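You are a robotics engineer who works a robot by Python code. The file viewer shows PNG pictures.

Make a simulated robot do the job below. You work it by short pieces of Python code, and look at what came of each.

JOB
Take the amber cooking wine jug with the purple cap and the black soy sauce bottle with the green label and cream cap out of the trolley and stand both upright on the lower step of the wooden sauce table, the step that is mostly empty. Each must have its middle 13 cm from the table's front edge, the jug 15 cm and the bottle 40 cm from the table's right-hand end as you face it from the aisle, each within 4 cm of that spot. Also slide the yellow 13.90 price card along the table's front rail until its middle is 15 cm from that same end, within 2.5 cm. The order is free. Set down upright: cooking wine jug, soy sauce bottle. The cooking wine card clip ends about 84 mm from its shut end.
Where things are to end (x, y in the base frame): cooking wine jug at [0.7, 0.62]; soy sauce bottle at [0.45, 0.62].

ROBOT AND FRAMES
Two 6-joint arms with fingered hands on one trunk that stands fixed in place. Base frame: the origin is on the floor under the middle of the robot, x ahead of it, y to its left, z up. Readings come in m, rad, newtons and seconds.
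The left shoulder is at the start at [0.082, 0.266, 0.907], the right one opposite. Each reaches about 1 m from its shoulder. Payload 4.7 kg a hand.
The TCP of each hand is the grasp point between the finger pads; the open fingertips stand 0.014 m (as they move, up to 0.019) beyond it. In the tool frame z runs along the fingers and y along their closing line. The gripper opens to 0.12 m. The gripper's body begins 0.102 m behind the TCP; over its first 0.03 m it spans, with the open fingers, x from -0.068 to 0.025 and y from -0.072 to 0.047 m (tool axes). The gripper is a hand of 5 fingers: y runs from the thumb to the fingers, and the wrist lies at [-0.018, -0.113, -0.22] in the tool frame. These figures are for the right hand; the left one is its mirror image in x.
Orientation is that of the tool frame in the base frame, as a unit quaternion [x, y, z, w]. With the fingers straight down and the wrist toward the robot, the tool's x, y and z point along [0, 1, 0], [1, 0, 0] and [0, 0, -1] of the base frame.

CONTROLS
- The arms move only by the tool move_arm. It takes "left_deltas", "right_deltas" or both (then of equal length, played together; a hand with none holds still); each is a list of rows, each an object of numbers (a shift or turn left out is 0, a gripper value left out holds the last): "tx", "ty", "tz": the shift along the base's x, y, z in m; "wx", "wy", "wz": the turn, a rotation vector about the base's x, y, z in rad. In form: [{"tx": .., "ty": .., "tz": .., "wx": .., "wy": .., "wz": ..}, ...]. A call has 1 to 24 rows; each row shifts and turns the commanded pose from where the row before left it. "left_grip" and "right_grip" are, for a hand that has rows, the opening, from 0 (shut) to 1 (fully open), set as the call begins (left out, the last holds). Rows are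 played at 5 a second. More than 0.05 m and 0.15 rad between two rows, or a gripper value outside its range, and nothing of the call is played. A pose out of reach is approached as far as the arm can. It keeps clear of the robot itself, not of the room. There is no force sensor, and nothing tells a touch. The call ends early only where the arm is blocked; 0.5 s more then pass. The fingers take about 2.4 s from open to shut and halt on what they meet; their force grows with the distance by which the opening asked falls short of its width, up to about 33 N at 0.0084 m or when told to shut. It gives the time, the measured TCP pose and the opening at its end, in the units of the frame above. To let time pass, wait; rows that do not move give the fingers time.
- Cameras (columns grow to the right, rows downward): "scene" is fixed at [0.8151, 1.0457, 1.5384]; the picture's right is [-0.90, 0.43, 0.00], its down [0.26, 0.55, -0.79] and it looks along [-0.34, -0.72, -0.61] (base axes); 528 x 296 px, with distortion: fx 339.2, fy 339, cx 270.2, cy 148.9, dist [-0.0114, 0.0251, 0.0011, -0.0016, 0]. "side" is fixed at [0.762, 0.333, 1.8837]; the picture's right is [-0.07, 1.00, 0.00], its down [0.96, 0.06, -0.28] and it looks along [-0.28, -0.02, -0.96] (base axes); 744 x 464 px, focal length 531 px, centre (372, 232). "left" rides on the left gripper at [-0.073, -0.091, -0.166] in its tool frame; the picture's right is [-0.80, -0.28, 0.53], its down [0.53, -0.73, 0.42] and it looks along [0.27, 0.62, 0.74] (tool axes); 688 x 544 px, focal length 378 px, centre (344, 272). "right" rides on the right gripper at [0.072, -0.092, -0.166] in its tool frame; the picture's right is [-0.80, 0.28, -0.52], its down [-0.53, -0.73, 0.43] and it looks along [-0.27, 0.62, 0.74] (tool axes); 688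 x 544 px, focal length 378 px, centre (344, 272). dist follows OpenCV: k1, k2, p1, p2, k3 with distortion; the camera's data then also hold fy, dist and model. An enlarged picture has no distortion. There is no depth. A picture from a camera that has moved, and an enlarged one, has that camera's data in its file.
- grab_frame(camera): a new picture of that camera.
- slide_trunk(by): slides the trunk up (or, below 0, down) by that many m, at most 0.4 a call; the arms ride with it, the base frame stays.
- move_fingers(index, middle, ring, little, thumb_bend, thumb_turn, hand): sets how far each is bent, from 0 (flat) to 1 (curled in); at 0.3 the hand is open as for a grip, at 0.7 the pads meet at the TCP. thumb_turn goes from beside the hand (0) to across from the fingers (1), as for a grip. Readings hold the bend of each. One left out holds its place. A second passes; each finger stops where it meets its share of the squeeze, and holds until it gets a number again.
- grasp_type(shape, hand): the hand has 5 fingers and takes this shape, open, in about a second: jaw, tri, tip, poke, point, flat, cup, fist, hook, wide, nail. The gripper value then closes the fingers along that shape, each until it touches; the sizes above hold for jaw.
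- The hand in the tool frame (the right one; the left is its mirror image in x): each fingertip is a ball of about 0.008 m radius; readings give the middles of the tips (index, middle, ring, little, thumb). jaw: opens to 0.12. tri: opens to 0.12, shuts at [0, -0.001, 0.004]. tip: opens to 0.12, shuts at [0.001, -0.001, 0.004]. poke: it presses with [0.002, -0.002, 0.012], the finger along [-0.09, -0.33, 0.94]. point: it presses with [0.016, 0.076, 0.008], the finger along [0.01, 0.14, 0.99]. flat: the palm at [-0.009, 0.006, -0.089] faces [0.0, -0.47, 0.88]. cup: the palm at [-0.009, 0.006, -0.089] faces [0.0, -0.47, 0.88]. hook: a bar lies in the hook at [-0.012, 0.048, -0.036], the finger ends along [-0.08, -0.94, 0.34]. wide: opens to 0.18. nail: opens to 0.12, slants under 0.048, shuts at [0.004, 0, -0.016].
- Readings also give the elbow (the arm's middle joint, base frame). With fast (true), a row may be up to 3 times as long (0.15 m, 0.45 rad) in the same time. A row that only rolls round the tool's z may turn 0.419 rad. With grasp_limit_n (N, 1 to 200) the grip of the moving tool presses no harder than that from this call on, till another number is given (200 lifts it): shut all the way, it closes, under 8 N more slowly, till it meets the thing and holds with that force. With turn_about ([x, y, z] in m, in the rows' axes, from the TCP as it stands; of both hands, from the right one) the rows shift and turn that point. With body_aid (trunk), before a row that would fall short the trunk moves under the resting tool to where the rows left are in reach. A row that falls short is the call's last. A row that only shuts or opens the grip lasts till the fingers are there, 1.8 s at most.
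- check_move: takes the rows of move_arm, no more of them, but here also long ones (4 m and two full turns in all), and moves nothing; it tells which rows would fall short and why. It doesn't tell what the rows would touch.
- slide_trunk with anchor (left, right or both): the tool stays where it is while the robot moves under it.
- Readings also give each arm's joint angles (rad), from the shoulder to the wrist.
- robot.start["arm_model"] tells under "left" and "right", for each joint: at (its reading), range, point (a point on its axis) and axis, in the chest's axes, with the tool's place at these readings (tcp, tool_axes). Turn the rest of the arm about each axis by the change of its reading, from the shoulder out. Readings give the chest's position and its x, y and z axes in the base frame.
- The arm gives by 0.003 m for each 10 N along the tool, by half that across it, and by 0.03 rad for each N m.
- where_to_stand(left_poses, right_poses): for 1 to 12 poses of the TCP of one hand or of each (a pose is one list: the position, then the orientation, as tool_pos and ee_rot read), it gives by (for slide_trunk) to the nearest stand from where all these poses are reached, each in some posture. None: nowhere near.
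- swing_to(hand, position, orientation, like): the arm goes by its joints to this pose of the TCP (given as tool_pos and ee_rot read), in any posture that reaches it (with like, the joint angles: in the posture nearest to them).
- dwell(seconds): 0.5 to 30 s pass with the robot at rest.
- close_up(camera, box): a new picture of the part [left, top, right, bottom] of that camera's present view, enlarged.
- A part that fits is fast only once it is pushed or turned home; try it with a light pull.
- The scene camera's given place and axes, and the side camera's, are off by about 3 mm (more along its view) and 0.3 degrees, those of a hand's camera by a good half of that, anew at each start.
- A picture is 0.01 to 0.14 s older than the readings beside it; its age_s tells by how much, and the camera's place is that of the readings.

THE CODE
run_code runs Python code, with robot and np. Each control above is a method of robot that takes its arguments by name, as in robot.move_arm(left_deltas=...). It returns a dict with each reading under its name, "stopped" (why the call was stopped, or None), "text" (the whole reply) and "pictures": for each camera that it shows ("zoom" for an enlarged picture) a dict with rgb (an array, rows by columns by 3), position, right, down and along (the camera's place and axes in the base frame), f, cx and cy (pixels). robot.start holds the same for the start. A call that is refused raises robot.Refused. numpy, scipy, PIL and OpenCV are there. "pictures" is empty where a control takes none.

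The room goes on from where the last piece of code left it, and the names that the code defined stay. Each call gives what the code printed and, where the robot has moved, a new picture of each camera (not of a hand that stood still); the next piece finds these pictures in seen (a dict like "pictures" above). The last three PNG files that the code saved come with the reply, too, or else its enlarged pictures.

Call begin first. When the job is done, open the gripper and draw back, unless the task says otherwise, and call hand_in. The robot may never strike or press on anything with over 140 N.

Request:
begin()

```text
The code runs in /workdir/runs/start0.
time: 0.0
left_tool_pos: [0.3957, 0.4785, 1.124]
left_ee_rot: [0.708, 0.707, -0.002, 0.0]
left_finger_gap: 0.1196
left_shape: jaw
left_bend: [0.3, 0.3, 0.3, 0.3, 0.3, 0.97]
left_fingertips: [[-0.0073, 0.0673, 0.0034], [0.0128, 0.0684, 0.0049], [0.0327, 0.0689, 0.0004], [0.0518, 0.0664, -0.0224], [-0.0002, -0.0692, 0.0031]]
left_joint angles: [0.579, 2.365, 0.0, 1.77, 2.279, -1.351, 0.314]
left_elbow: [-0.003, 0.5652, 1.1958]
right_tool_pos: [0.7082, 0.0327, 1.1841]
right_ee_rot: [0.707, 0.707, -0.001, 0.001]
right_finger_gap: 0.1193
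right_shape: jaw
right_bend: [0.3, 0.3, 0.3, 0.3, 0.3, 0.97]
right_fingertips: [[0.0067, 0.0677, 0.0042], [-0.0129, 0.0685, 0.0049], [-0.0329, 0.0692, 0.0006], [-0.0513, 0.0675, -0.0223], [-0.0001, -0.0692, 0.0035]]
right_joint angles: [2.114, 0.136, 0.0, 0.611, 0.237, -2.007, 0.454]
right_elbow: [0.4306, -0.1185, 1.1485]
trunk travel left (down, up): [-0.38, 0.56]
chest position: [0.0032, 0.0025, 0.9031]
chest axes: [[1.0, 0.0004, -0.0032], [-0.0004, 1.0, -0.0023], [0.0032, 0.0023, 1.0]]
at 0 s; pictures: scene, right, left, side
```

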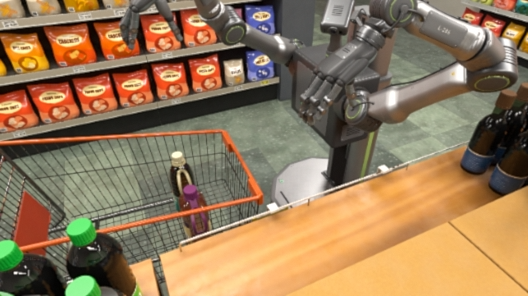

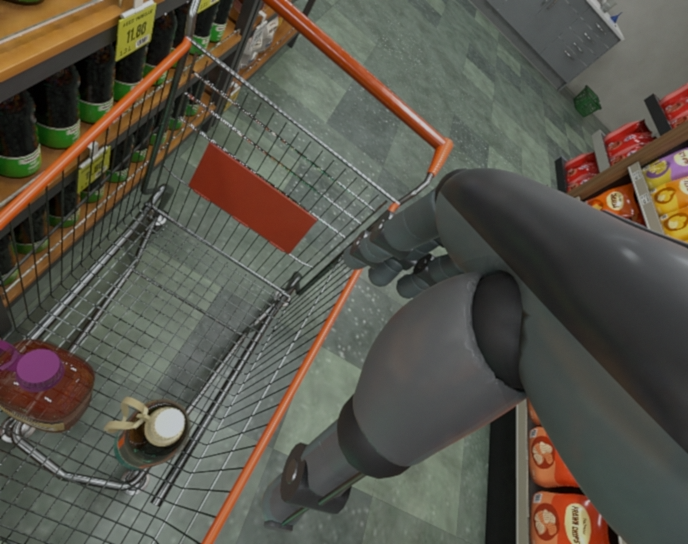

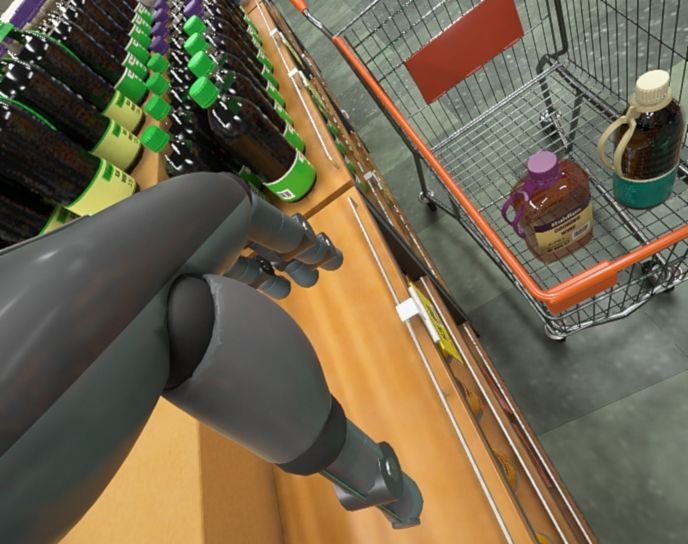

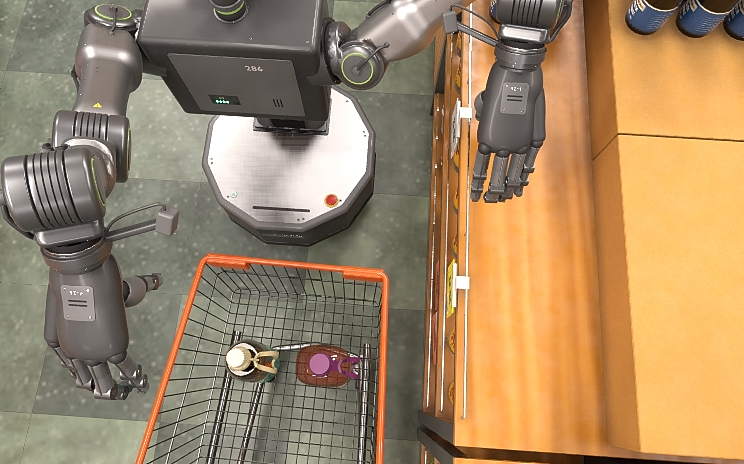

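```python
import json
from PIL import Image
print(robot.start.keys())
print(robot.start['arm_model'])
for k,p in robot.start['pictures'].items():
    print(k,{a:(b if a!='rgb' else b.shape) for a,b in p.items()})
r=robot.close_up(camera='side',box=[200,300,400,424])
Z1=r['pictures']['zoom']; print({a:(b if a!='rgb' else b.shape) for a,b in Z1.items()})
Image.fromarray(Z1['rgb']).save('z1.png')
r=robot.close_up(camera='left',box=[480,50,688,290]); Z2=r['pictures']['zoom']
Image.fromarray(Z2['rgb']).save('z2.png')
r=robot.close_up(camera='right',box=[0,320,220,500]); Z3=r['pictures']['zoom']
Image.fromarray(Z3['rgb']).save('z3.png')
```

```text
dict_keys(['stopped', 'text', 'time', 'left_tool_pos', 'left_ee_rot', 'left_finger_gap', 'left_shape', 'left_bend', 'left_fingertips', 'left_joint angles', 'left_elbow', 'right_tool_pos', 'right_ee_rot', 'right_finger_gap', 'right_shape', 'right_bend', 'right_fingertips', 'right_joint angles', 'right_elbow', 'trunk travel left (down, up)', 'chest position', 'chest axes', 'pictures', 'arm_model'])
{'left': {'at': [0.57893, 2.36562, 0.0, 1.76889, 2.2801, -1.35141, 0.31329], 'range': [[-1.15192, 2.96706], [-0.40143, 2.56563], [0.0, 0.0], [0.03491, 2.51327], [-2.86234, 2.86234], [-2.00713, 2.00713], [-3.00197, 3.00197]], 'point': [[0.0671, 0.1892, 0.001], [0.0793, 0.2636, 0.0047], [0.0457, 0.3561, 0.0867], [-0.0055, 0.5665, 0.2952], [0.0823, 0.5569, 0.3595], [0.2754, 0.49, 0.4456], [0.3087, 0.4902, 0.4019]], 'axis': [[0.001, -0.9546, -0.2978], [0.8353, -0.1629, 0.5251], [0.0, 0.0, 0.0], [0.4834, 0.6727, -0.5602], [-0.8705, 0.3018, -0.3887], [-0.2447, -0.9508, -0.1902], [-0.6062, -0.0031, 0.7953]], 'slides': [False, False, False, False, False, False, False], 'tcp': [0.39, 0.473, 0.2259], 'tool_axes': [[-0.0004, 1.0, 0.0035], [1.0, 0.0004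, 0.0055], [0.0055, 0.0035, -1.0]]}, 'right': {'at': [2.11447, 0.13596, 0.0, 0.61121, 0.23789, -2.00661, 0.45379], 'range': [[-1.15192, 2.96706], [-0.40143, 2.56563], [0.0, 0.0], [0.03491, 2.51327], [-2.86234, 2.86234], [-2.00713, 2.00713], [-3.00197, 3.00197]], 'point': [[0.0671, -0.1934, 0.0001], [0.0861, -0.259, 0.0324], [0.1941, -0.2198, 0.0891], [0.4292, -0.1203, 0.2478], [0.4995, -0.0801, 0.3211], [0.5864, 0.0074, 0.5054], [0.6198, 0.0075, 0.4616]], 'axis': [[-0.0009, -0.956, 0.2933], [0.5199, -0.251, -0.8165], [0.0, 0.0, 0.0], [0.1386, -0.9184, 0.3706], [0.392, 0.3945, 0.8311], [0.349, -0.8996, 0.2625], [0.6061, 0.0031, -0.7954]], 'slides': [False, False, False, False, False, False, False], 'tcp': [0.701, 0.026, 0.2857], 'tool_axes': [[-0.0004, 1.0, 0.0036], [1.0, 0.0004, 0.0054], [0.0054, 0.0036, -1.0]]}}
scene {'position': array([0.8151, 1.0457, 1.5384]), 'right': array([-0.9036,  0.4285,  0.    ]), 'down': array([ 0.2616,  0.5517, -0.792 ]), 'along': array([-0.3393, -0.7156, -0.6106]), 'f': 339.2, 'cx': 270.2, 'cy': 148.9, 'fy': 339.0, 'dist': array([-0.0114,  0.0251,  0.0011, -0.0016,  0.    ]), 'model': 'radial', 'age_s': 0.056, 'rgb': (296, 528, 3)}
right {'position': array([0.617 , 0.1038, 1.3507]), 'right': array([ 0.2808, -0.8028,  0.526 ]), 'down': array([-0.7319, -0.5336, -0.4239]), 'along': array([ 0.6209, -0.2659, -0.7373]), 'f': 378.3, 'cx': 344.0, 'cy': 272.0, 'age_s': 0.034, 'rgb': (544, 688, 3)}
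left {'position': array([0.3058, 0.4063, 1.2903]), 'right': array([-0.279 , -0.8052, -0.5233]), 'down': array([-0.7334,  0.5304, -0.4251]), 'along': array([ 0.6198,  0.2653, -0.7385]), 'f': 378.3, 'cx': 344.0, 'cy': 272.0, 'age_s': 0.032, 'rgb': (544, 688, 3)}
side {'position': array([0.762 , 0.333 , 1.8837]), 'right': array([-0.067 ,  0.9977,  0.    ]), 'down': array([ 0.9567,  0.0643, -0.2838]), 'along': array([-0.2831, -0.019 , -0.9589]), 'f': 531.1, 'cx': 372.0, 'cy': 232.0, 'age_s': 0.049, 'rgb': (464, 744, 3)}
{'position': array([0.762 , 0.333 , 1.8837]), 'right': array([-0.067 ,  0.9977,  0.    ]), 'down': array([ 0.9567,  0.0643, -0.2838]), 'along': array([-0.2831, -0.019 , -0.9589]), 'f': 1975.6, 'cx': 639.8, 'cy': -251.6, 'age_s': 0.049, 'rgb': (464, 744, 3)}
at 0 s; pictures: z1.png, z2.png, z3.png
```

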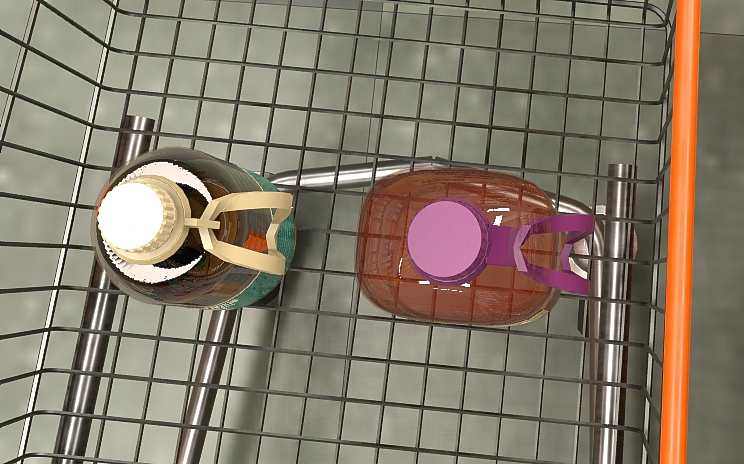

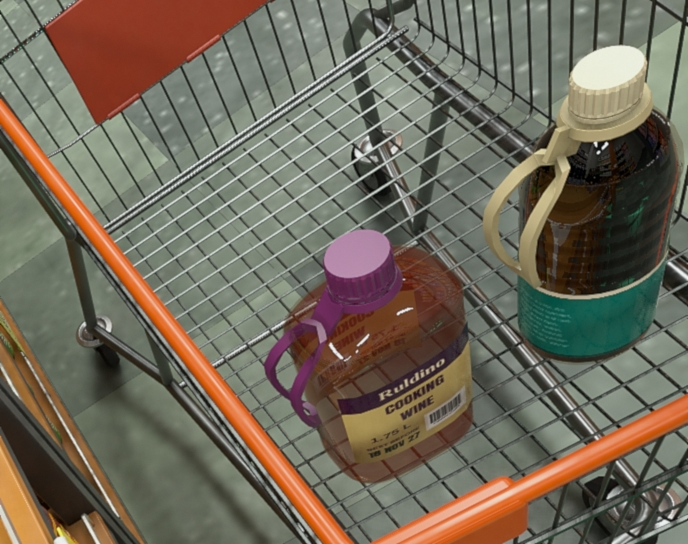

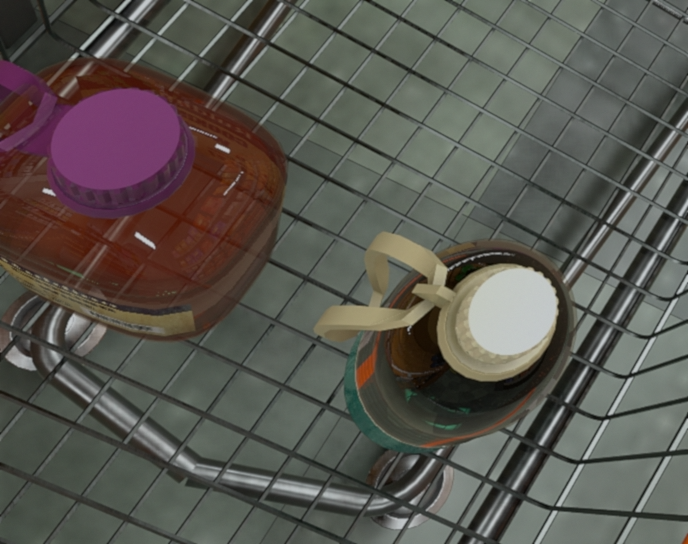

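```python
import cv2
from scipy.spatial.transform import Rotation as R
np.set_printoptions(precision=4,suppress=True)
def ray(p,u,v):
    x=(u-p['cx'])/p['f']; y=(v-p['cy'])/p.get('fy',p['f'])
    if 'dist' in p and p['dist'] is not None:
        K=np.array([[p['f'],0,p['cx']],[0,p['fy'],p['cy']],[0,0,1]])
        x,y=cv2.undistortPoints(np.array([[[u,v]]],float),K,np.array(p['dist'],float))[0,0]
    d=x*np.array(p['right'])+y*np.array(p['down'])+np.array(p['along'])
    return np.array(p['position']),d/np.linalg.norm(d)
def tri(*obs):
    A=np.zeros((3,3));b=np.zeros(3);rs=[]
    for p,u,v in obs:
        o,d=ray(p,u,v);M=np.eye(3)-np.outer(d,d);A+=M;b+=M@o;rs.append((o,M))
    X=np.linalg.solve(A,b)
    return X,np.array([np.linalg.norm(M@(X-o)) for o,M in rs])
def onz(p,u,v,z,ax=2):
    o,d=ray(p,u,v);return o+d*(z-o[ax])/d[ax]
def proj(p,X):
    d=np.array(X)-p['position'];z=d@p['along']
    return np.array([p['cx']+p['f']*(d@p['right'])/z,p['cy']+p.get('fy',p['f'])*(d@p['down'])/z])
def zoom(cam,box,name):
    z=robot.close_up(camera=cam,box=box)['pictures']['zoom']; Image.fromarray(z['rgb']).save(name); return z
print('jug cap',tri((Z1,445,237),(Z2,357,254),(Z3,118,140)))
print('soy cap',tri((Z1,132,216),(Z2,608,69),(Z3,513,313)))
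Z4=zoom('side',[400,240,524,317],'z1.png')
Z5=zoom('left',[350,250,500,380],'z2.png')
Z6=zoom('scene',[140,150,400,296],'z3.png')
```

```text
jug cap (array([0.7175, 0.2208, 0.7567]), array([0.0013, 0.0008, 0.0013]))
soy cap (array([0.718 , 0.0501, 0.7761]), array([0.0024, 0.001 , 0.0022]))
at 0 s; pictures: z1.png, z2.png, z3.png
```

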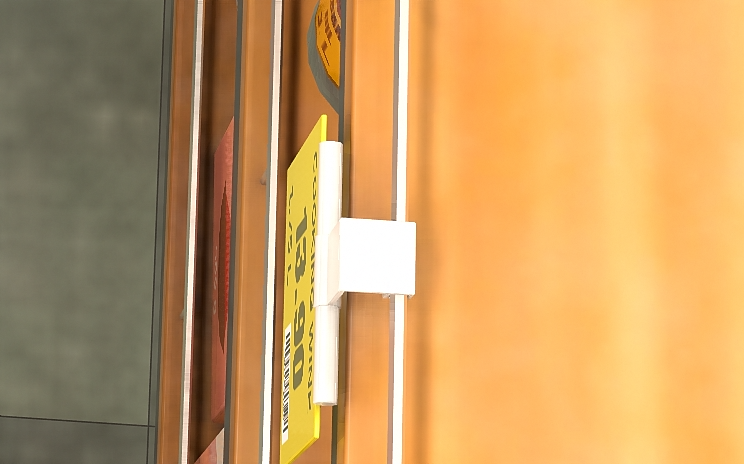

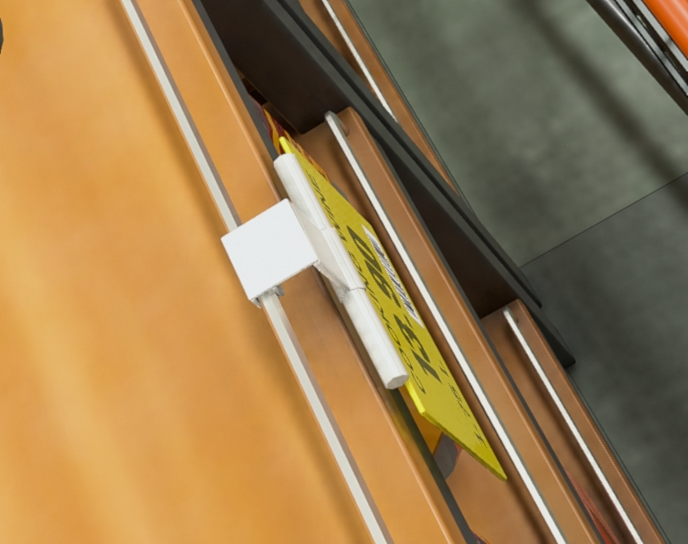

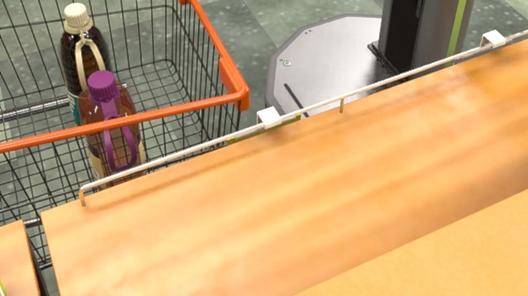

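```python
S=robot.start['pictures']
for n,a,b in [('clip +x-y',(339,291),(287,199)),('clip +x+y',(415,295),(221,238)),('-x+y',(416,221),(250,301)),('-x-y',(340,218),(318,261)),
   ('tube -x',(331,143),(396,381)),('card top -x',(325,116),(421,414)),('card bot -x',(287,168),(505,479)),('card top +x',(319,437),(283,138))]:
    print(n,tri((Z4,*a),(Z5,*b)))
Z7=zoom('side',[400,360,560,460],'z1.png')
Z8=zoom('left',[290,140,420,243],'z2.png')
Z9=zoom('scene',[140,215,240,271],'z3.png')
```

```text
clip +x-y (array([0.5637, 0.4843, 0.864 ]), array([0.0002, 0.0002]))
clip +x+y (array([0.5635, 0.5086, 0.8647]), array([0.0001, 0.0001]))
-x+y (array([0.5391, 0.5086, 0.8646]), array([0.0001, 0.0001]))
-x-y (array([0.5396, 0.4842, 0.8638]), array([0.0003, 0.0003]))
tube -x (array([0.5074, 0.485 , 0.8334]), array([0.0002, 0.0002]))
card top -x (array([0.4967, 0.4837, 0.8278]), array([0.0003, 0.0003]))
card bot -x (array([0.4964, 0.4821, 0.7452]), array([0.0003, 0.0003]))
card top +x (array([0.6063, 0.4831, 0.8295]), array([0.0006, 0.0006]))
at 0 s; pictures: z1.png, z2.png, z3.png
```

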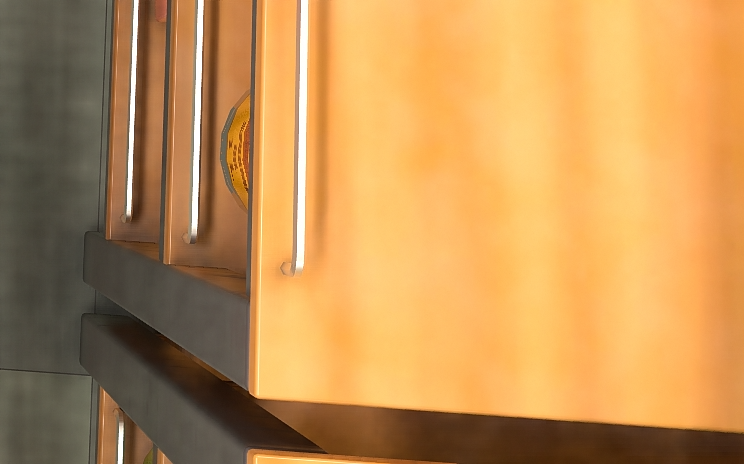

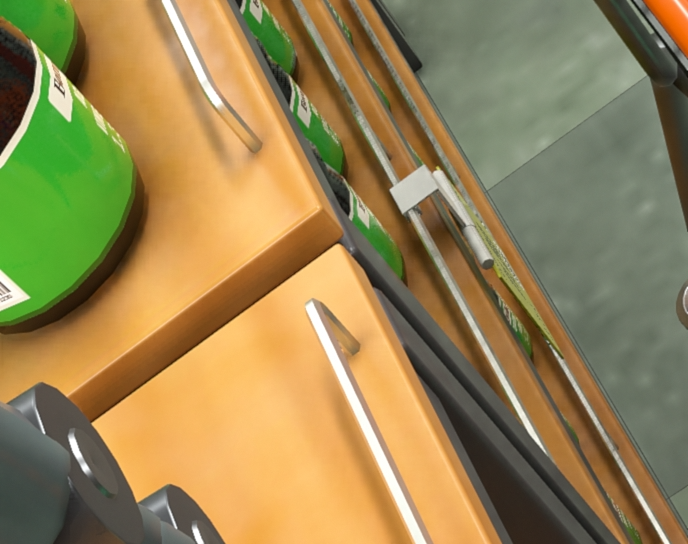

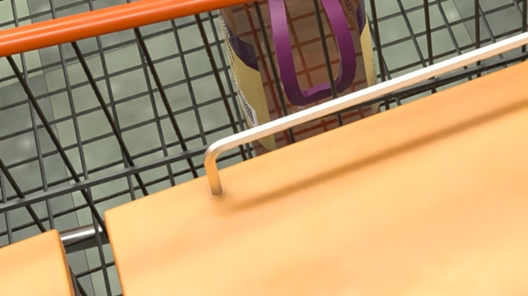

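```python
print('corner',tri((Z7,255,396),(Z8,338,246),(Z9,105,213)))
print('rail base',tri((Z7,287,268),(Z8,354,349),(Z9,217,193)))
print('rail top',tri((Z7,298,270),(Z8,311,303),(Z9,209,153)))
zt=0.826
sd=S['side'];sc=S['scene'];lf=S['left'];rt=S['right']
for uv in [(455,446),(608,456),(593,160),(589,0),(460,0)]: print(uv,onz(sd,*uv,zt))
for uv in [(160,256),(289,295),(527,187),(400,242)]: print(uv,onz(sc,*uv,zt))
print('trolley corners',tri((sd,385,274),(lf,548,299),(sc,260,197)),tri((sd,206,259),(sc,224,132)))
print('trolley far',tri((lf,339,40),(rt,189,42)))
print('step corner',tri((sd,617,134),(sc,449,221)))
print('jug base', [onz(Z2,380,480,z) for z in (0.5,0.52,0.54)])
```

```text
corner (array([0.8468, 0.4913, 0.8367]), array([0.0037, 0.0025, 0.003 ]))
rail base (array([0.7982, 0.5025, 0.8374]), array([0.0036, 0.0018, 0.0028]))
rail top (array([0.7973, 0.5023, 0.8658]), array([0.0038, 0.0021, 0.003 ]))
(455, 446) [0.8526 0.4935 0.826 ]
(608, 456) [0.8509 0.7757 0.826 ]
(593, 160) [0.2556 0.7782 0.826 ]
(589, 0) [-0.1607  0.7898  0.826 ]
(460, 0) [-0.1401  0.4828  0.826 ]
(160, 256) [0.8452 0.4823 0.826 ]
(289, 295) [0.6078 0.706  0.826 ]
(527, 187) [-0.199   0.7104  0.826 ]
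(400, 242) [0.2869 0.7021 0.826 ]
trolley corners (array([0.519 , 0.3423, 0.7557]), array([0.0038, 0.0029, 0.0016])) (array([ 0.5096, -0.0439,  0.7617]), array([0.0062, 0.0062]))
trolley far (array([1.261 , 0.3647, 0.8753]), array([0.0044, 0.0044]))
step corner (array([0.2595, 0.7714, 0.9639]), array([0.0045, 0.0045]))
jug base [array([0.6844, 0.2568, 0.5   ]), array([0.6748, 0.2606, 0.52  ]), array([0.6652, 0.2644, 0.54  ])]
at 0 s; pictures: none, as the robot has not moved
```

```python
Za=zoom('left',[490,135,610,230],'z1.png')
Zb=zoom('left',[580,60,688,146],'z2.png')
Zc=zoom('scene',[120,145,280,240],'z3.png')
```

```text
at 0 s; pictures: z1.png, z2.png, z3.png
```

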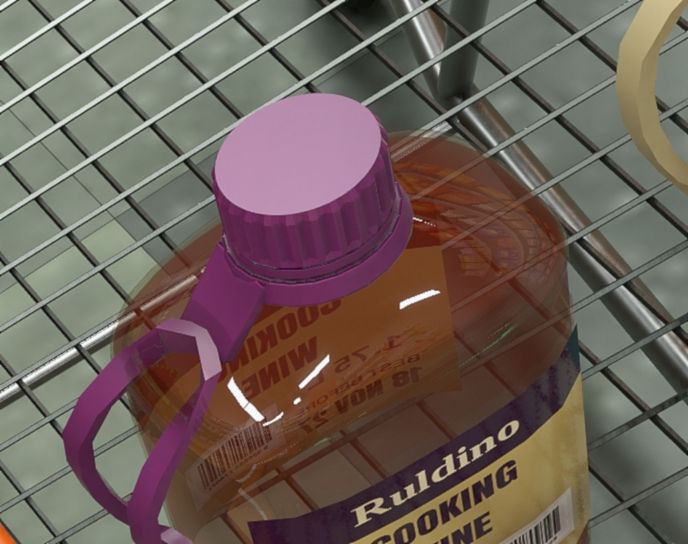

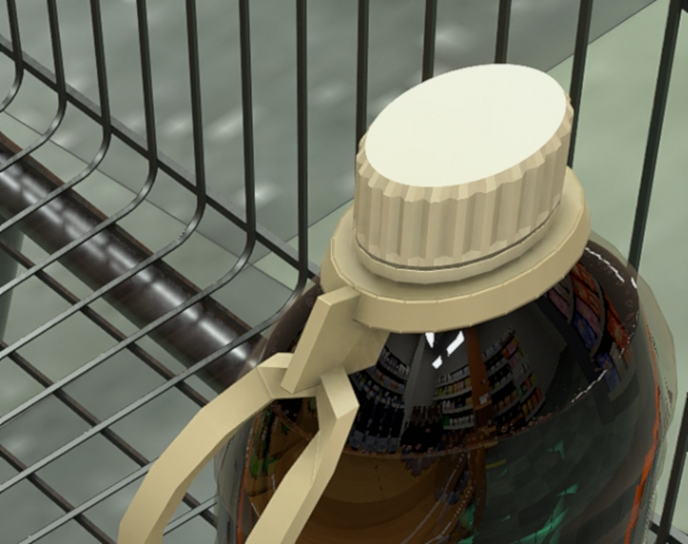

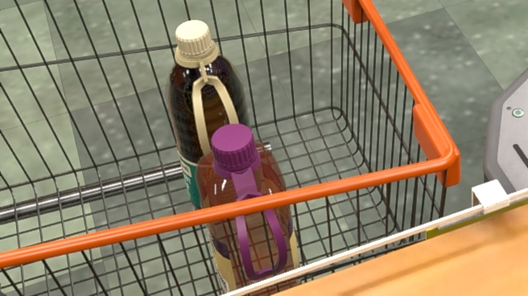

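```python
J=np.array([0.7175,0.2208,0.7567]); B=np.array([0.718,0.0501,0.7761])
def fitc(P):
    P=np.array(P)[:,:2];A=np.c_[2*P,np.ones(len(P))];s=np.linalg.lstsq(A,(P**2).sum(1),rcond=None)[0]
    return s[:2],np.sqrt(s[2]+s[0]**2+s[1]**2)
print('jug top',fitc([onz(Za,*uv,J[2]) for uv in [(216,172),(322,94),(381,133),(275,215),(245,120),(350,188)]]))
print('soy top',fitc([onz(Zb,*uv,B[2]) for uv in [(364,146),(510,64),(567,101),(430,187),(410,93),(520,156)]]))
def circ(img,p,c,r,col):
    pts=np.array([proj(p,[c[0]+r*np.cos(a),c[1]+r*np.sin(a),c[2]]) for a in np.linspace(0,2*np.pi,60)])
    cv2.polylines(img,[(pts*8).astype(np.int32)],True,col,1,cv2.LINE_AA,3)
im=Za['rgb'].copy()
for dz,r,col in [(0,0.0215,(255,0,0)),(-0.022,0.0225,(0,255,0)),(-0.034,0.025,(0,255,255))]: circ(im,Za,J+[0,0,dz],r,col)
Image.fromarray(im).save('z1.png')
im=Zb['rgb'].copy()
for dz,r,col in [(0,0.019,(255,0,0)),(-0.022,0.02,(0,255,0)),(-0.034,0.026,(0,255,255))]: circ(im,Zb,B+[0,0,dz],r,col)
Image.fromarray(im).save('z2.png')
im=Z2['rgb'].copy()
for z,col in [(0.46,(255,0,0)),(0.50,(0,255,0)),(0.54,(0,255,255))]:
    circ(im,Z2,[B[0],B[1],z],0.052,col)
    circ(im,Z2,[J[0],J[1],z],0.052,col)
Image.fromarray(im).save('z3.png')
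```

```text
jug top (array([0.7189, 0.2201]), np.float64(0.02034633199821172))
soy top (array([0.7202, 0.0483]), np.float64(0.017348092161234858))
at 0 s; pictures: z1.png, z2.png, z3.png
```

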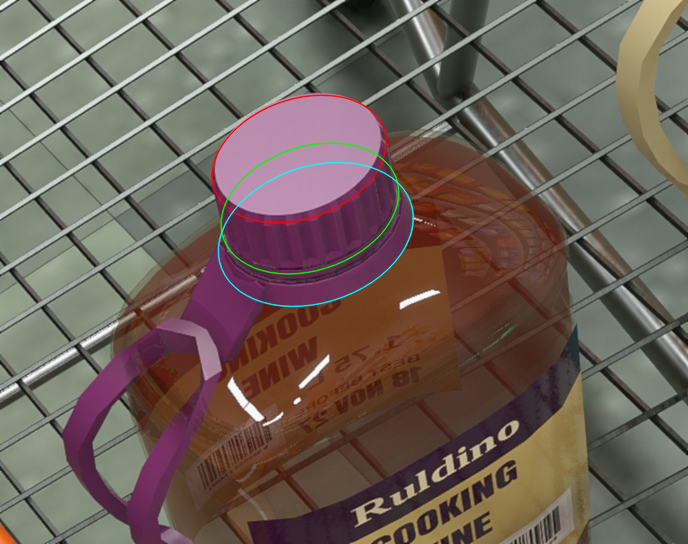

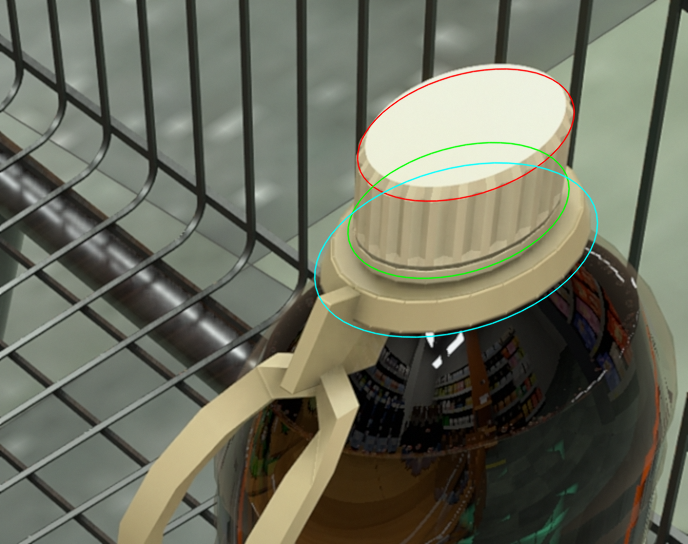

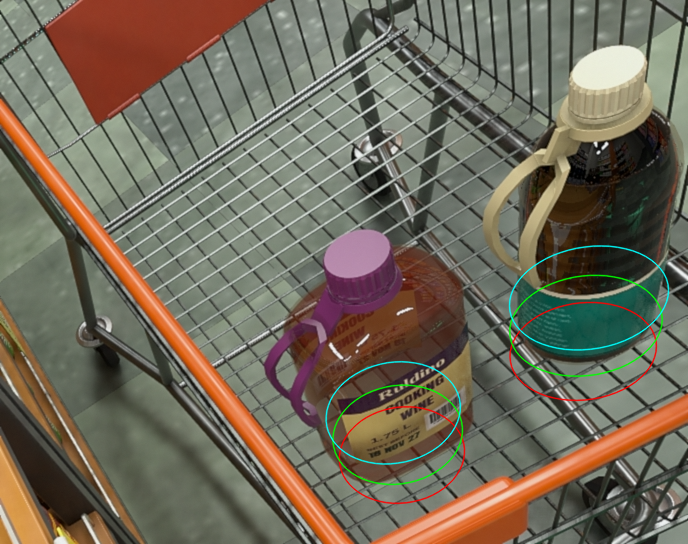

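```python
qd=[0.7071,0.7071,0,0]
poses=[[0.52,0.488,0.862]+qd,[0.68,0.488,0.862]+qd,[0.7175,0.22,0.745]+qd,[0.7175,0.22,1.16]+qd,[0.7,0.62,1.16]+qd,[0.7,0.62,1.07]+qd,[0.718,0.05,0.765]+qd,[0.718,0.05,1.18]+qd,[0.45,0.62,1.18]+qd,[0.45,0.62,1.09]+qd]
print(robot.where_to_stand(left_poses=poses)['text'])
print(robot.check_move(left_deltas=[dict(tx=0.125,ty=0.01),dict(tz=-0.262),dict(tx=0.16),dict(tz=0.2),dict(tx=0.04,ty=-0.27),dict(tz=-0.317),dict(tz=0.41),dict(ty=0.4)])['text'])
for uv in [(140,110),(280,85),(10,140)]: print(onz(sc,*uv,0.0),onz(sc,*uv,0.1))
```

```text
by: None
left hand would fall short: row 1, 3, 4, 5, 6, 7, 8 (row 1: joint 2 at its end (1 is at the shoulder); short by 0.03 m and 0.0 rad; the last pose is in reach with the trunk moved by 0.05 m; with body_aid the robot looks for a place from which the rows are in reach)
left fingertips at the last pose, as now bent (base frame): [[0.789, 0.61, 1.152], [0.789, 0.63, 1.151], [0.79, 0.65, 1.156], [0.788, 0.668, 1.178], [0.652, 0.617, 1.153]]
[ 0.7479 -1.7477  0.    ] [ 0.7523 -1.5662  0.1   ]
[-0.5688 -1.6475 -0.    ] [-0.4789 -1.4724  0.1   ]
[ 1.7105 -1.714   0.    ] [ 1.6523 -1.5346  0.1   ]
at 0 s; pictures: scene, side
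```

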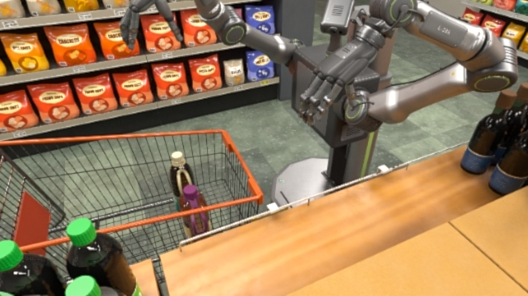

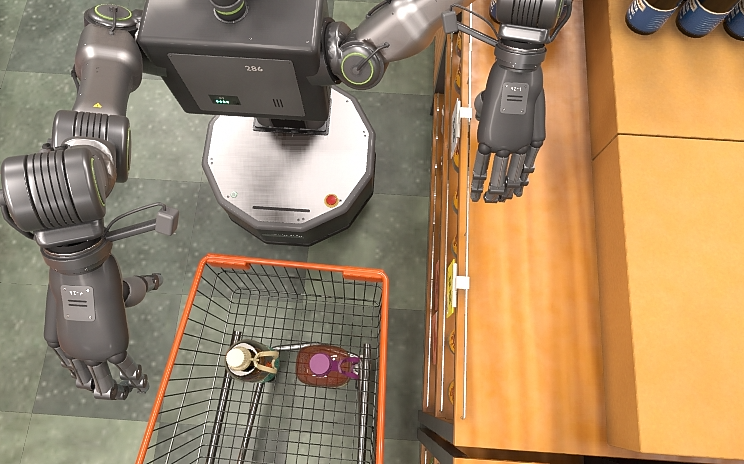

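```python
from scipy.optimize import least_squares
AM=robot.start['arm_model']
CH0=np.array(robot.start['chest position']); CA=np.array(robot.start['chest axes']).T
def fk(side,q,pts=False):
    m=AM[side];Rm=np.eye(3);t=np.zeros(3);P=[]
    for i in range(7):
        p=np.array(m['point'][i]);P.append(Rm@p+t)
        if i==2: continue
        a=np.array(m['axis'][i]);a=a/np.linalg.norm(a)
        Ri=R.from_rotvec(a*(q[i]-m['at'][i])).as_matrix()
        t=t+Rm@(p-Ri@p);Rm=Rm@Ri
    T=Rm@np.array(m['tcp'])+t; Rt=Rm@np.array(m['tool_axes']).T
    return (T,Rt,P) if pts else (T,Rt)
IDX=[0,1,3,4,5,6]
def ik(side,pos,Rt,dz,q0):
    m=AM[side];lo=np.array([m['range'][i][0] for i in IDX]);hi=np.array([m['range'][i][1] for i in IDX])
    pc=CA.T@(np.array(pos)-CH0-[0,0,dz]);Rc=CA.T@Rt
    def f(x):
        q=np.zeros(7);q[IDX]=x;T,Rr=fk(side,q)
        return np.r_[T-pc,0.3*R.from_matrix(Rr@Rc.T).as_rotvec()]
    s=least_squares(f,np.clip(np.array(q0)[IDX],lo+1e-4,hi-1e-4),bounds=(lo,hi),max_nfev=40)
    q=np.zeros(7);q[IDX]=s.x
    return q,np.linalg.norm(s.fun),min((s.x-lo).min(),(hi-s.x).min())
RD=np.array([[0,1,0],[1,0,0],[0,0,-1.]]).T
def Ryaw(deg,tilt=0): return R.from_euler('z',deg,degrees=True).as_matrix()@R.from_euler('y',-tilt,degrees=True).as_matrix()@RD
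qL=np.array(robot.start['left_joint angles']);qR=np.array(robot.start['right_joint angles'])
print(fk('left',qL))
import time;t0=time.time()
for name,xy in [('jug',(0.7175,0.22)),('soy',(0.718,0.05)),('jugT',(0.7,0.62)),('soyT',(0.45,0.62)),('c0',(0.52,0.488)),('c1',(0.68,0.488))]:
    print(name)
    for yaw in (-40,-20,0,20,40):
        s='';q=qL
        for h in np.arange(1.25,0.39,-0.1):
            q,e,mg=ik('left',[*xy,h],Ryaw(yaw),0,q)
            s+=' %.2f:%s'%(h,('%.2f'%mg if e<1e-3 else ' -- '))
        print(yaw,s)
print(time.time()-t0)
```

```text
(array([0.3901, 0.473 , 0.2255]), array([[-0.0003,  1.    ,  0.0054],
       [ 1.    ,  0.0003,  0.0039],
       [ 0.0039,  0.0054, -1.    ]]))
jug
-40  1.25: --  1.15: --  1.05: --  0.95: --  0.85: --  0.75: --  0.65: --  0.55: --  0.45: -- 
-20  1.25: --  1.15: --  1.05: --  0.95: --  0.85: --  0.75: --  0.65: --  0.55: --  0.45: -- 
0  1.25: --  1.15: --  1.05: --  0.95: --  0.85: --  0.75: --  0.65: --  0.55: --  0.45: -- 
20  1.25: --  1.15: --  1.05: --  0.95: --  0.85: --  0.75: --  0.65: --  0.55: --  0.45: -- 
40  1.25: --  1.15: --  1.05: --  0.95: --  0.85: --  0.75: --  0.65: --  0.55: --  0.45: -- 
soy
-40  1.25: --  1.15: --  1.05: --  0.95: --  0.85: --  0.75: --  0.65: --  0.55: --  0.45: -- 
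-20  1.25: --  1.15: --  1.05: --  0.95: --  0.85: --  0.75: --  0.65: --  0.55: --  0.45: -- 
0  1.25: --  1.15: --  1.05: --  0.95: --  0.85: --  0.75: --  0.65: --  0.55: --  0.45: -- 
20  1.25: --  1.15: --  1.05: --  0.95: --  0.85: --  0.75: --  0.65: --  0.55: --  0.45: -- 
40  1.25: --  1.15: --  1.05: --  0.95: --  0.85: --  0.75: --  0.65: --  0.55: --  0.45: -- 
jugT
-40  1.25: --  1.15: --  1.05: --  0.95: --  0.85: --  0.75: --  0.65: --  0.55: --  0.45: -- 
-20  1.25: --  1.15: --  1.05: --  0.95: --  0.85: --  0.75: --  0.65: --  0.55: --  0.45: -- 
0  1.25: --  1.15: --  1.05: --  0.95: --  0.85: --  0.75: --  0.65: --  0.55: --  0.45: -- 
20  1.25: --  1.15: --  1.05: --  0.95: --  0.85: --  0.75: --  0.65: --  0.55: --  0.45: -- 
40  1.25: --  1.15: --  1.05: --  0.95: --  0.85: --  0.75: --  0.65: --  0.55: --  0.45: -- 
soyT
-40  1.25: --  1.15: --  1.05:0.26 0.95: --  0.85: --  0.75: --  0.65: --  0.55:0.83 0.45:0.95
-20  1.25: --  1.15:0.18 1.05: --  0.95: --  0.85: --  0.75: --  0.65: --  0.55:0.69 0.45:0.81
0  1.25: --  1.15:0.20 1.05: --  0.95: --  0.85: --  0.75: --  0.65: --  0.55:0.56 0.45:0.68
20  1.25: --  1.15:0.17 1.05: --  0.95: --  0.85: --  0.75: --  0.65: --  0.55:0.45 0.45:0.58
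40  1.25: --  1.15:0.09 1.05:0.41 0.95: --  0.85: --  0.75: --  0.65: --  0.55:0.39 0.45:0.52
c0
-40  1.25: --  1.15: --  1.05: --  0.95:0.04 0.85:0.12 0.75: --  0.65: --  0.55: --  0.45: -- 
-20  1.25: --  1.15: --  1.05:0.10 0.95:0.27 0.85:0.38 0.75:0.29 0.65:0.07 0.55: --  0.45: -- 
0  1.25: --  1.15: --  1.05:0.06 0.95:0.23 0.85:0.33 0.75:0.24 0.65:0.02 0.55: --  0.45: -- 
20  1.25: --  1.15: --  1.05: --  0.95:0.10 0.85:0.16 0.75:0.07 0.65: --  0.55: --  0.45: -- 
40  1.25: --  1.15: --  1.05: --  0.95: --  0.85: --  0.75: --  0.65: --  0.55: --  0.45: -- 
c1
-40  1.25: --  1.15: --  1.05: --  0.95: --  0.85: --  0.75: --  0.65: --  0.55: --  0.45: -- 
-20  1.25: --  1.15: --  1.05: --  0.95: --  0.85: --  0.75: --  0.65: --  0.55: --  0.45: -- 
0  1.25: --  1.15: --  1.05: --  0.95: --  0.85: --  0.75: --  0.65: --  0.55: --  0.45: -- 
20  1.25: --  1.15: --  1.05: --  0.95: --  0.85: --  0.75: --  0.65: --  0.55: --  0.45: -- 
40  1.25: --  1.15: --  1.05: --  0.95: --  0.85: --  0.75: --  0.65: --  0.55: --  0.45: -- 
14.31368112564087
at 0 s; pictures: none, as the robot has not moved
```

```python
def rotb(a,th):
    K=np.array([[0,-a[2],a[1]],[a[2],0,-a[0]],[-a[1],a[0],0]])
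    return np.eye(3)+np.sin(th)[:,None,None]*K+(1-np.cos(th))[:,None,None]*(K@K)
def fkb(side,Q):
    m=AM[side];N=len(Q);Rm=np.tile(np.eye(3),(N,1,1));t=np.zeros((N,3));P=[];A=[]
    for k,i in enumerate(IDX):
        p=np.array(m['point'][i]);a=np.array(m['axis'][i]);a=a/np.linalg.norm(a)
        P.append(Rm@p+t);A.append(Rm@a)
        Ri=rotb(a,Q[:,k]-m['at'][i])
        t=t+np.einsum('nij,nj->ni',Rm,p-Ri@p);Rm=Rm@Ri
    return Rm@np.array(m['tcp'])+t,Rm@np.array(m['tool_axes']).T,np.stack(P,1),np.stack(A,1)
LO=np.array([AM['left']['range'][i][0] for i in IDX]);HI=np.array([AM['left']['range'][i][1] for i in IDX])
def ikb(side,pos,Rt,Q0,dz=0,it=30):
    pos=np.atleast_2d(pos).astype(float).copy();pos[:,2]-=dz
    pc=(pos-CH0)@CA;Rc=CA.T@Rt;Q=Q0.copy()
    for _ in range(it):
        T,Rr,P,A=fkb(side,Q)
        e=np.c_[pc-T,0.3*R.from_matrix(Rc@Rr.transpose(0,2,1)).as_rotvec()]
        Jm=np.concatenate([np.cross(A,T[:,None]-P),0.3*A],2)
        dq=np.linalg.solve(Jm@Jm.transpose(0,2,1)+1e-4*np.eye(6),(Jm@e[:,:,None]))[:,:,0]
        dq*=np.minimum(1,0.5/(np.abs(dq).max(1,keepdims=True)+1e-9))
        Q=np.clip(Q+dq,LO,HI)
    return Q,np.linalg.norm(e,axis=1),np.minimum(Q-LO,HI-Q).min(1),P
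rng=np.random.default_rng(0)
def sols(side,pos,Rt,dz=0,n=30):
    Q,e,mg,P=ikb(side,pos,Rt,LO+(HI-LO)*rng.random((n,6)),dz)
    out=[]
    for q,ee,m_,p in zip(Q,e,mg,P):
        if ee<1e-3 and not any(np.abs(q-o[0]).max()<0.05 for o in out): out.append((q,m_,CA@p[2]+CH0+[0,0,dz]))
    return out
t0=time.time()
for side in('left','right'):
  for name,xy in [('jug',(0.7175,0.22)),('soy',(0.718,0.05)),('jugT',(0.7,0.62)),('soyT',(0.45,0.62))]:
    for h in (1.2,1.0,0.8,0.6,0.4):
        print(side,name,h,[(np.round(q,2).tolist(),round(m_,2),np.round(el,2).tolist()) for q,m_,el in sols(side,[*xy,h],RD)])
print(time.time()-t0)
```

```text
left jug 1.2 []
left jug 1.0 []
left jug 0.8 []
left jug 0.6 [([0.68, 0.16, 1.79, 0.1, -1.8, 0.21], np.float64(0.21), [0.37, 0.3, 0.6])]
left jug 0.4 [([0.45, 0.06, 1.51, 0.01, -1.3, 0.13], np.float64(0.47), [0.29, 0.28, 0.53])]
left soy 1.2 []
left soy 1.0 []
left soy 0.8 []
left soy 0.6 [([0.75, -0.22, 1.65, 2.86, 1.73, -2.96], np.float64(0.01), [0.36, 0.14, 0.61]), ([0.75, -0.22, 1.65, -0.29, -1.73, 0.18], np.float64(0.18), [0.36, 0.14, 0.61])]
left soy 0.4 [([0.53, -0.25, 1.36, 2.82, 1.24, -2.93], np.float64(0.04), [0.29, 0.14, 0.56]), ([0.53, -0.25, 1.37, -0.32, -1.24, 0.22], np.float64(0.15), [0.29, 0.14, 0.56])]
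left jugT 1.2 []
left jugT 1.0 [([1.32, 1.1, 1.02, 0.86, -1.89, -0.15], np.float64(0.12), [0.39, 0.57, 0.97])]
left jugT 0.8 [([0.81, 1.12, 1.34, 1.04, -1.59, 0.02], np.float64(0.42), [0.32, 0.62, 0.83])]
left jugT 0.6 [([0.52, 0.97, 1.34, 0.95, -1.29, -0.04], np.float64(0.72), [0.28, 0.6, 0.72])]
left jugT 0.4 [([0.44, 0.75, 1.02, 0.87, -0.96, -0.29], np.float64(0.99), [0.27, 0.54, 0.64]), ([0.44, 0.75, 1.02, -2.28, 0.96, 2.85], np.float64(0.15), [0.27, 0.54, 0.64])]
left soyT 1.2 [([0.08, 2.49, 1.03, -0.55, 1.45, 2.84], np.float64(0.08), [0.08, 0.53, 1.24]), ([0.08, 2.49, 1.03, 2.59, -1.45, -0.3], np.float64(0.08), [0.08, 0.53, 1.24])]
left soyT 1.0 []
left soyT 0.8 []
left soyT 0.6 []
left soyT 0.4 [([-0.25, 1.03, 1.74, 0.95, -0.77, 0.1], np.float64(0.77), [0.02, 0.63, 0.69])]
right jug 1.2 []
right jug 1.0 [([2.0, -0.21, 0.5, 0.1, -1.74, 0.69], np.float64(0.19), [0.42, -0.0, 1.05])]
right jug 0.8 []
right jug 0.6 []
right jug 0.4 []
right soy 1.2 []
right soy 1.0 []
right soy 0.8 []
right soy 0.6 [([0.82, -0.39, 1.48, -0.44, -1.64, 0.26], np.float64(0.02), [0.35, -0.07, 0.64])]
right soy 0.4 [([0.61, -0.38, 1.17, -0.49, -1.16, 0.35], np.float64(0.02), [0.3, -0.08, 0.59]), ([0.61, -0.38, 1.17, 2.65, 1.16, -2.79], np.float64(0.02), [0.3, -0.08, 0.59])]
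right jugT 1.2 []
right jugT 1.0 []
right jugT 0.8 []
right jugT 0.6 []
right jugT 0.4 []
right soyT 1.2 []
right soyT 1.0 []
right soyT 0.8 []
right soyT 0.6 []
right soyT 0.4 []
1.707711935043335
at 0 s; pictures: none, as the robot has not moved
```

```python
hs=np.arange(0.75,0.29,-0.05)
for name,xy in [('jug',(0.7175,0.22)),('soy',(0.718,0.05)),('jugT',(0.7,0.62)),('soyT',(0.45,0.62)),('mid',(0.58,0.35)),('c0',(0.51,0.488)),('c1',(0.68,0.488))]:
    print(name,'   ',np.round(hs,2))
    for yaw in (-30,-15,0,15,30):
        Q0=np.tile([0.4,0.7,1.5,0.6,-1.3,0.0],(len(hs),1))
        Q,e,mg,P=ikb('left',np.c_[np.tile(xy,(len(hs),1)),hs],Ryaw(yaw),Q0,it=50)
        print('%4d'%yaw,' '.join(('%.2f'%m_ if ee<1e-3 else ' -- ') for ee,m_ in zip(e,mg)),np.round(Q[4],2),np.round(P[4,2]+CH0,2))
print(sols('right',[0.5,-0.45,0.6],RD,n=100))
print(sols('right',[0.65,-0.4,0.6],RD,n=100))
```

```text
jug     [0.75 0.7  0.65 0.6  0.55 0.5  0.45 0.4  0.35 0.3 ]
 -30 0.08 0.14 0.22 0.30 0.39 0.49 0.60 0.58 0.56 0.55 [ 0.63  0.26  1.65  0.52 -1.62 -0.22] [0.36 0.35 0.59]
 -15 0.01 0.08 0.17 0.26 0.37 0.48 0.55 0.53 0.51 0.50 [ 0.61  0.2   1.72  0.3  -1.64 -0.01] [0.35 0.32 0.58]
   0  --  0.01 0.11 0.21 0.32 0.45 0.48 0.47 0.45 0.45 [ 0.6   0.13  1.74  0.07 -1.68  0.18] [0.35 0.3  0.57]
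  15  --   --  0.05 0.16 0.28 0.40 0.42 0.41 0.40 0.39 [ 0.61  0.06  1.74 -0.15 -1.73  0.36] [0.35 0.26 0.57]
  30  --   --  0.00 0.11 0.23 0.35 0.36 0.35 0.35 0.35 [ 0.64 -0.    1.7  -0.36 -1.78  0.54] [0.35 0.24 0.58]
soy     [0.75 0.7  0.65 0.6  0.55 0.5  0.45 0.4  0.35 0.3 ]
 -30 0.04 0.10 0.19 0.28 0.30 0.28 0.27 0.27 0.27 0.28 [ 0.7  -0.1   1.58  0.15 -1.62 -0.22] [0.36 0.19 0.59]
 -15 0.00 0.08 0.17 0.25 0.23 0.22 0.21 0.21 0.22 0.23 [ 0.68 -0.17  1.61 -0.08 -1.61 -0.03] [0.35 0.16 0.59]
   0  --  0.06 0.16 0.18 0.16 0.15 0.15 0.15 0.16 0.18 [ 0.68 -0.24  1.61 -0.3  -1.62  0.17] [0.34 0.13 0.59]
  15  --  0.04 0.14 0.12 0.11 0.10 0.10 0.10 0.12 0.14 [ 0.69 -0.3   1.57 -0.51 -1.64  0.39] [0.34 0.11 0.6 ]
  30  --  0.00 0.10 0.09 0.07 0.06 0.07 0.08 0.09 0.11 [ 0.73 -0.33  1.49 -0.68 -1.69  0.64] [0.34 0.1  0.61]
jugT     [0.75 0.7  0.65 0.6  0.55 0.5  0.45 0.4  0.35 0.3 ]
 -30 0.42 0.49 0.56 0.62 0.69 0.75 0.78 0.60 0.14  --  [ 0.6   0.92  1.01  1.26 -1.32 -0.8 ] [0.31 0.58 0.73]
 -15 0.49 0.57 0.64 0.70 0.77 0.84 0.92 0.84 0.64 0.14 [ 0.52  0.93  1.17  1.11 -1.23 -0.44] [0.28 0.59 0.71]
   0 0.49 0.57 0.64 0.72 0.79 0.87 0.96 0.99 0.83 0.60 [ 0.48  0.91  1.3   0.91 -1.22 -0.08] [0.27 0.59 0.7 ]
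  15 0.43 0.50 0.58 0.65 0.74 0.82 0.92 1.02 0.95 0.75 [ 0.47  0.88  1.38  0.7  -1.27  0.25] [0.27 0.58 0.69]
  30 0.31 0.38 0.46 0.54 0.63 0.72 0.82 0.94 1.00 0.82 [ 0.48  0.84  1.43  0.49 -1.38  0.53] [0.28 0.57 0.68]
soyT     [0.75 0.7  0.65 0.6  0.55 0.5  0.45 0.4  0.35 0.3 ]
 -30  --   --   --  0.72 0.75 0.81 0.88 0.97 1.02 1.06 [-0.3   1.47  1.76  1.8  -0.74 -0.62] [0.05 0.69 0.86]
 -15  --   --   --  0.49 0.65 0.70 0.78 0.87 0.96 1.00 [-0.38  1.52  1.86  1.51 -0.59 -0.12] [0.04 0.69 0.88]
   0  --   --   --   --  0.56 0.61 0.68 0.77 0.88 0.96 [-0.4   1.53  1.96  1.11 -0.62  0.48] [0.04 0.69 0.89]
  15  --   --   --  0.45 0.47 0.53 0.60 0.69 0.80 0.93 [-0.37  1.49  2.04  0.84 -0.81  0.9 ] [0.04 0.69 0.87]
  30  --   --   --  0.37 0.41 0.47 0.55 0.64 0.75 0.88 [-0.29  1.4   2.1   0.7  -1.09  1.16] [0.04 0.69 0.83]
mid     [0.75 0.7  0.65 0.6  0.55 0.5  0.45 0.4  0.35 0.3 ]
 -30 0.24 0.28 0.33 0.38 0.44 0.51 0.60 0.69 0.79 0.78 [ 0.31  0.65  2.03  0.88 -1.56 -0.07] [0.23 0.52 0.6 ]
 -15 0.11 0.16 0.22 0.29 0.37 0.46 0.56 0.65 0.76 0.72 [ 0.3   0.59  2.1   0.67 -1.64  0.17] [0.23 0.5  0.58]
   0  --   --  0.06 0.15 0.26 0.37 0.50 0.60 0.69 0.66 [ 0.31  0.51  2.15  0.44 -1.75  0.35] [0.24 0.47 0.56]
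  15  --   --   --  0.01 0.14 0.27 0.42 0.56 0.62 0.59 [ 0.33  0.4   2.17  0.2  -1.87  0.48] [0.25 0.43 0.55]
  30  --   --   --   --  0.03 0.18 0.33 0.48 0.55 0.53 [ 0.36  0.3   2.17 -0.06 -1.98  0.57] [0.26 0.38 0.54]
c0     [0.75 0.7  0.65 0.6  0.55 0.5  0.45 0.4  0.35 0.3 ]
 -30 0.48 0.47 0.47 0.49 0.53 0.59 0.67 0.76 0.87 1.00 [ 0.03  1.12  1.98  1.26 -1.13 -0.16] [0.11 0.65 0.72]
 -15 0.39 0.37 0.38 0.40 0.44 0.50 0.58 0.67 0.78 0.91 [ 0.    1.11  2.07  1.03 -1.16  0.21] [0.1  0.65 0.71]
   0 0.30 0.29 0.30 0.32 0.37 0.43 0.51 0.60 0.71 0.84 [ 0.01  1.05  2.15  0.81 -1.29  0.52] [0.11 0.64 0.69]
  15 0.24 0.23 0.24 0.26 0.31 0.37 0.45 0.55 0.66 0.79 [ 0.05  0.96  2.2   0.63 -1.5   0.75] [0.12 0.62 0.66]
  30 0.10 0.13 0.16 0.21 0.28 0.35 0.43 0.53 0.64 0.77 [ 0.11  0.85  2.23  0.45 -1.72  0.92] [0.14 0.59 0.63]
c1     [0.75 0.7  0.65 0.6  0.55 0.5  0.45 0.4  0.35 0.3 ]
 -30 0.38 0.45 0.51 0.57 0.63 0.70 0.77 0.85 0.93 0.89 [ 0.48  0.81  1.48  1.09 -1.37 -0.42] [0.28 0.56 0.67]
 -15 0.38 0.44 0.51 0.58 0.65 0.72 0.81 0.90 0.98 0.94 [ 0.44  0.79  1.59  0.9  -1.36 -0.1 ] [0.27 0.56 0.66]
   0 0.30 0.37 0.44 0.51 0.59 0.68 0.78 0.88 0.94 0.90 [ 0.43  0.76  1.67  0.69 -1.41  0.19] [0.27 0.55 0.64]
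  15 0.17 0.24 0.32 0.40 0.49 0.59 0.70 0.81 0.89 0.85 [ 0.44  0.7   1.72  0.48 -1.52  0.44] [0.28 0.53 0.63]
  30 0.02 0.09 0.18 0.27 0.36 0.47 0.58 0.71 0.84 0.80 [ 0.46  0.63  1.74  0.28 -1.64  0.64] [0.29 0.5  0.62]
[(array([ 0.0937,  1.0861,  2.2866,  0.8485, -1.441 ,  0.6515]), np.float64(0.2266583455857205), array([ 0.1331, -0.6429,  0.7087])), (array([ 0.0936,  1.0865,  2.2865, -2.2927,  1.4409, -2.4902]), np.float64(0.22678763598385787), array([ 0.1331, -0.643 ,  0.7089]))]
[(array([ 0.4715,  0.6597,  1.9328,  0.5937, -1.6803,  0.3408]), np.float64(0.3268758592636303), array([ 0.291, -0.51 ,  0.624])), (array([ 0.4714,  0.66  ,  1.9328, -2.5475,  1.6803, -2.8009]), np.float64(0.201112559745122), array([ 0.291 , -0.5102,  0.6241]))]
at 0 s; pictures: none, as the robot has not moved
```

```python
def st(r):
    global last
    last=r
    print('t',r['time'],'stop',r['stopped'],'L',np.array(r['left_tool_pos']),np.array(r['left_ee_rot']),'gap',r['left_finger_gap'],'q',r['left_joint angles'],'elb',r['left_elbow'],'chest',r['chest position'][2])
    return r
st(robot.slide_trunk(by=0.3)); st(robot.slide_trunk(by=0.2))
r=robot.swing_to(hand='right',position=[0.65,-0.4,1.1],orientation=qd,like=[0.47,0.66,0,1.93,0.59,-1.68,0.34])
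print(r['text'])
```

```text
t 4.2 stop None L [0.397  0.4782 1.4241] [ 0.708  0.707 -0.002  0.   ] gap 0.1196 q [0.579, 2.368, 0.0, 1.766, 2.285, -1.353, 0.312] elb [-0.004, 0.5694, 1.498] chest 1.2019
t 7.3 stop None L [0.3975 0.4776 1.6244] [ 0.708  0.707 -0.002  0.   ] gap 0.1196 q [0.581, 2.367, 0.0, 1.77, 2.281, -1.353, 0.316] elb [-0.0019, 0.5716, 1.6958] chest 1.4039
time: 14.3
left_tool_pos: [0.3983, 0.478, 1.6241]
left_ee_rot: [0.708, 0.707, -0.002, 0.0]
left_finger_gap: 0.1196
left_shape: jaw
left_bend: [0.3, 0.3, 0.3, 0.3, 0.3, 0.97]
left_fingertips: [[-0.0073, 0.0673, 0.0034], [0.0128, 0.0684, 0.0049], [0.0327, 0.0689, 0.0004], [0.0518, 0.0664, -0.0224], [-0.0002, -0.0692, 0.0031]]
left_joint angles: [0.581, 2.36, 0.0, 1.766, 2.278, -1.356, 0.314]
left_elbow: [-0.0013, 0.5709, 1.6955]
right_tool_pos: [0.6496, -0.3994, 1.1003]
right_ee_rot: [0.707, 0.707, 0.001, -0.001]
right_finger_gap: 0.1195
right_shape: jaw
right_bend: [0.3, 0.3, 0.3, 0.3, 0.3, 0.97]
right_fingertips: [[0.0067, 0.0677, 0.0042], [-0.0129, 0.0685, 0.0049], [-0.0329, 0.0692, 0.0006], [-0.0513, 0.0675, -0.0223], [-0.0001, -0.0692, 0.0035]]
right_joint angles: [0.468, 0.665, 0.0, 1.944, 0.599, -1.681, 0.349]
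right_elbow: [0.2882, -0.5143, 1.1264]
trunk travel left (down, up): [-0.88, 0.06]
chest position: [0.0031, 0.0001, 1.4029]
chest axes: [[1.0, 0.0, -0.0026], [0.0, 1.0, -0.0003], [0.0026, 0.0003, 1.0]]
at 14 s; pictures: scene, right, left, side
```

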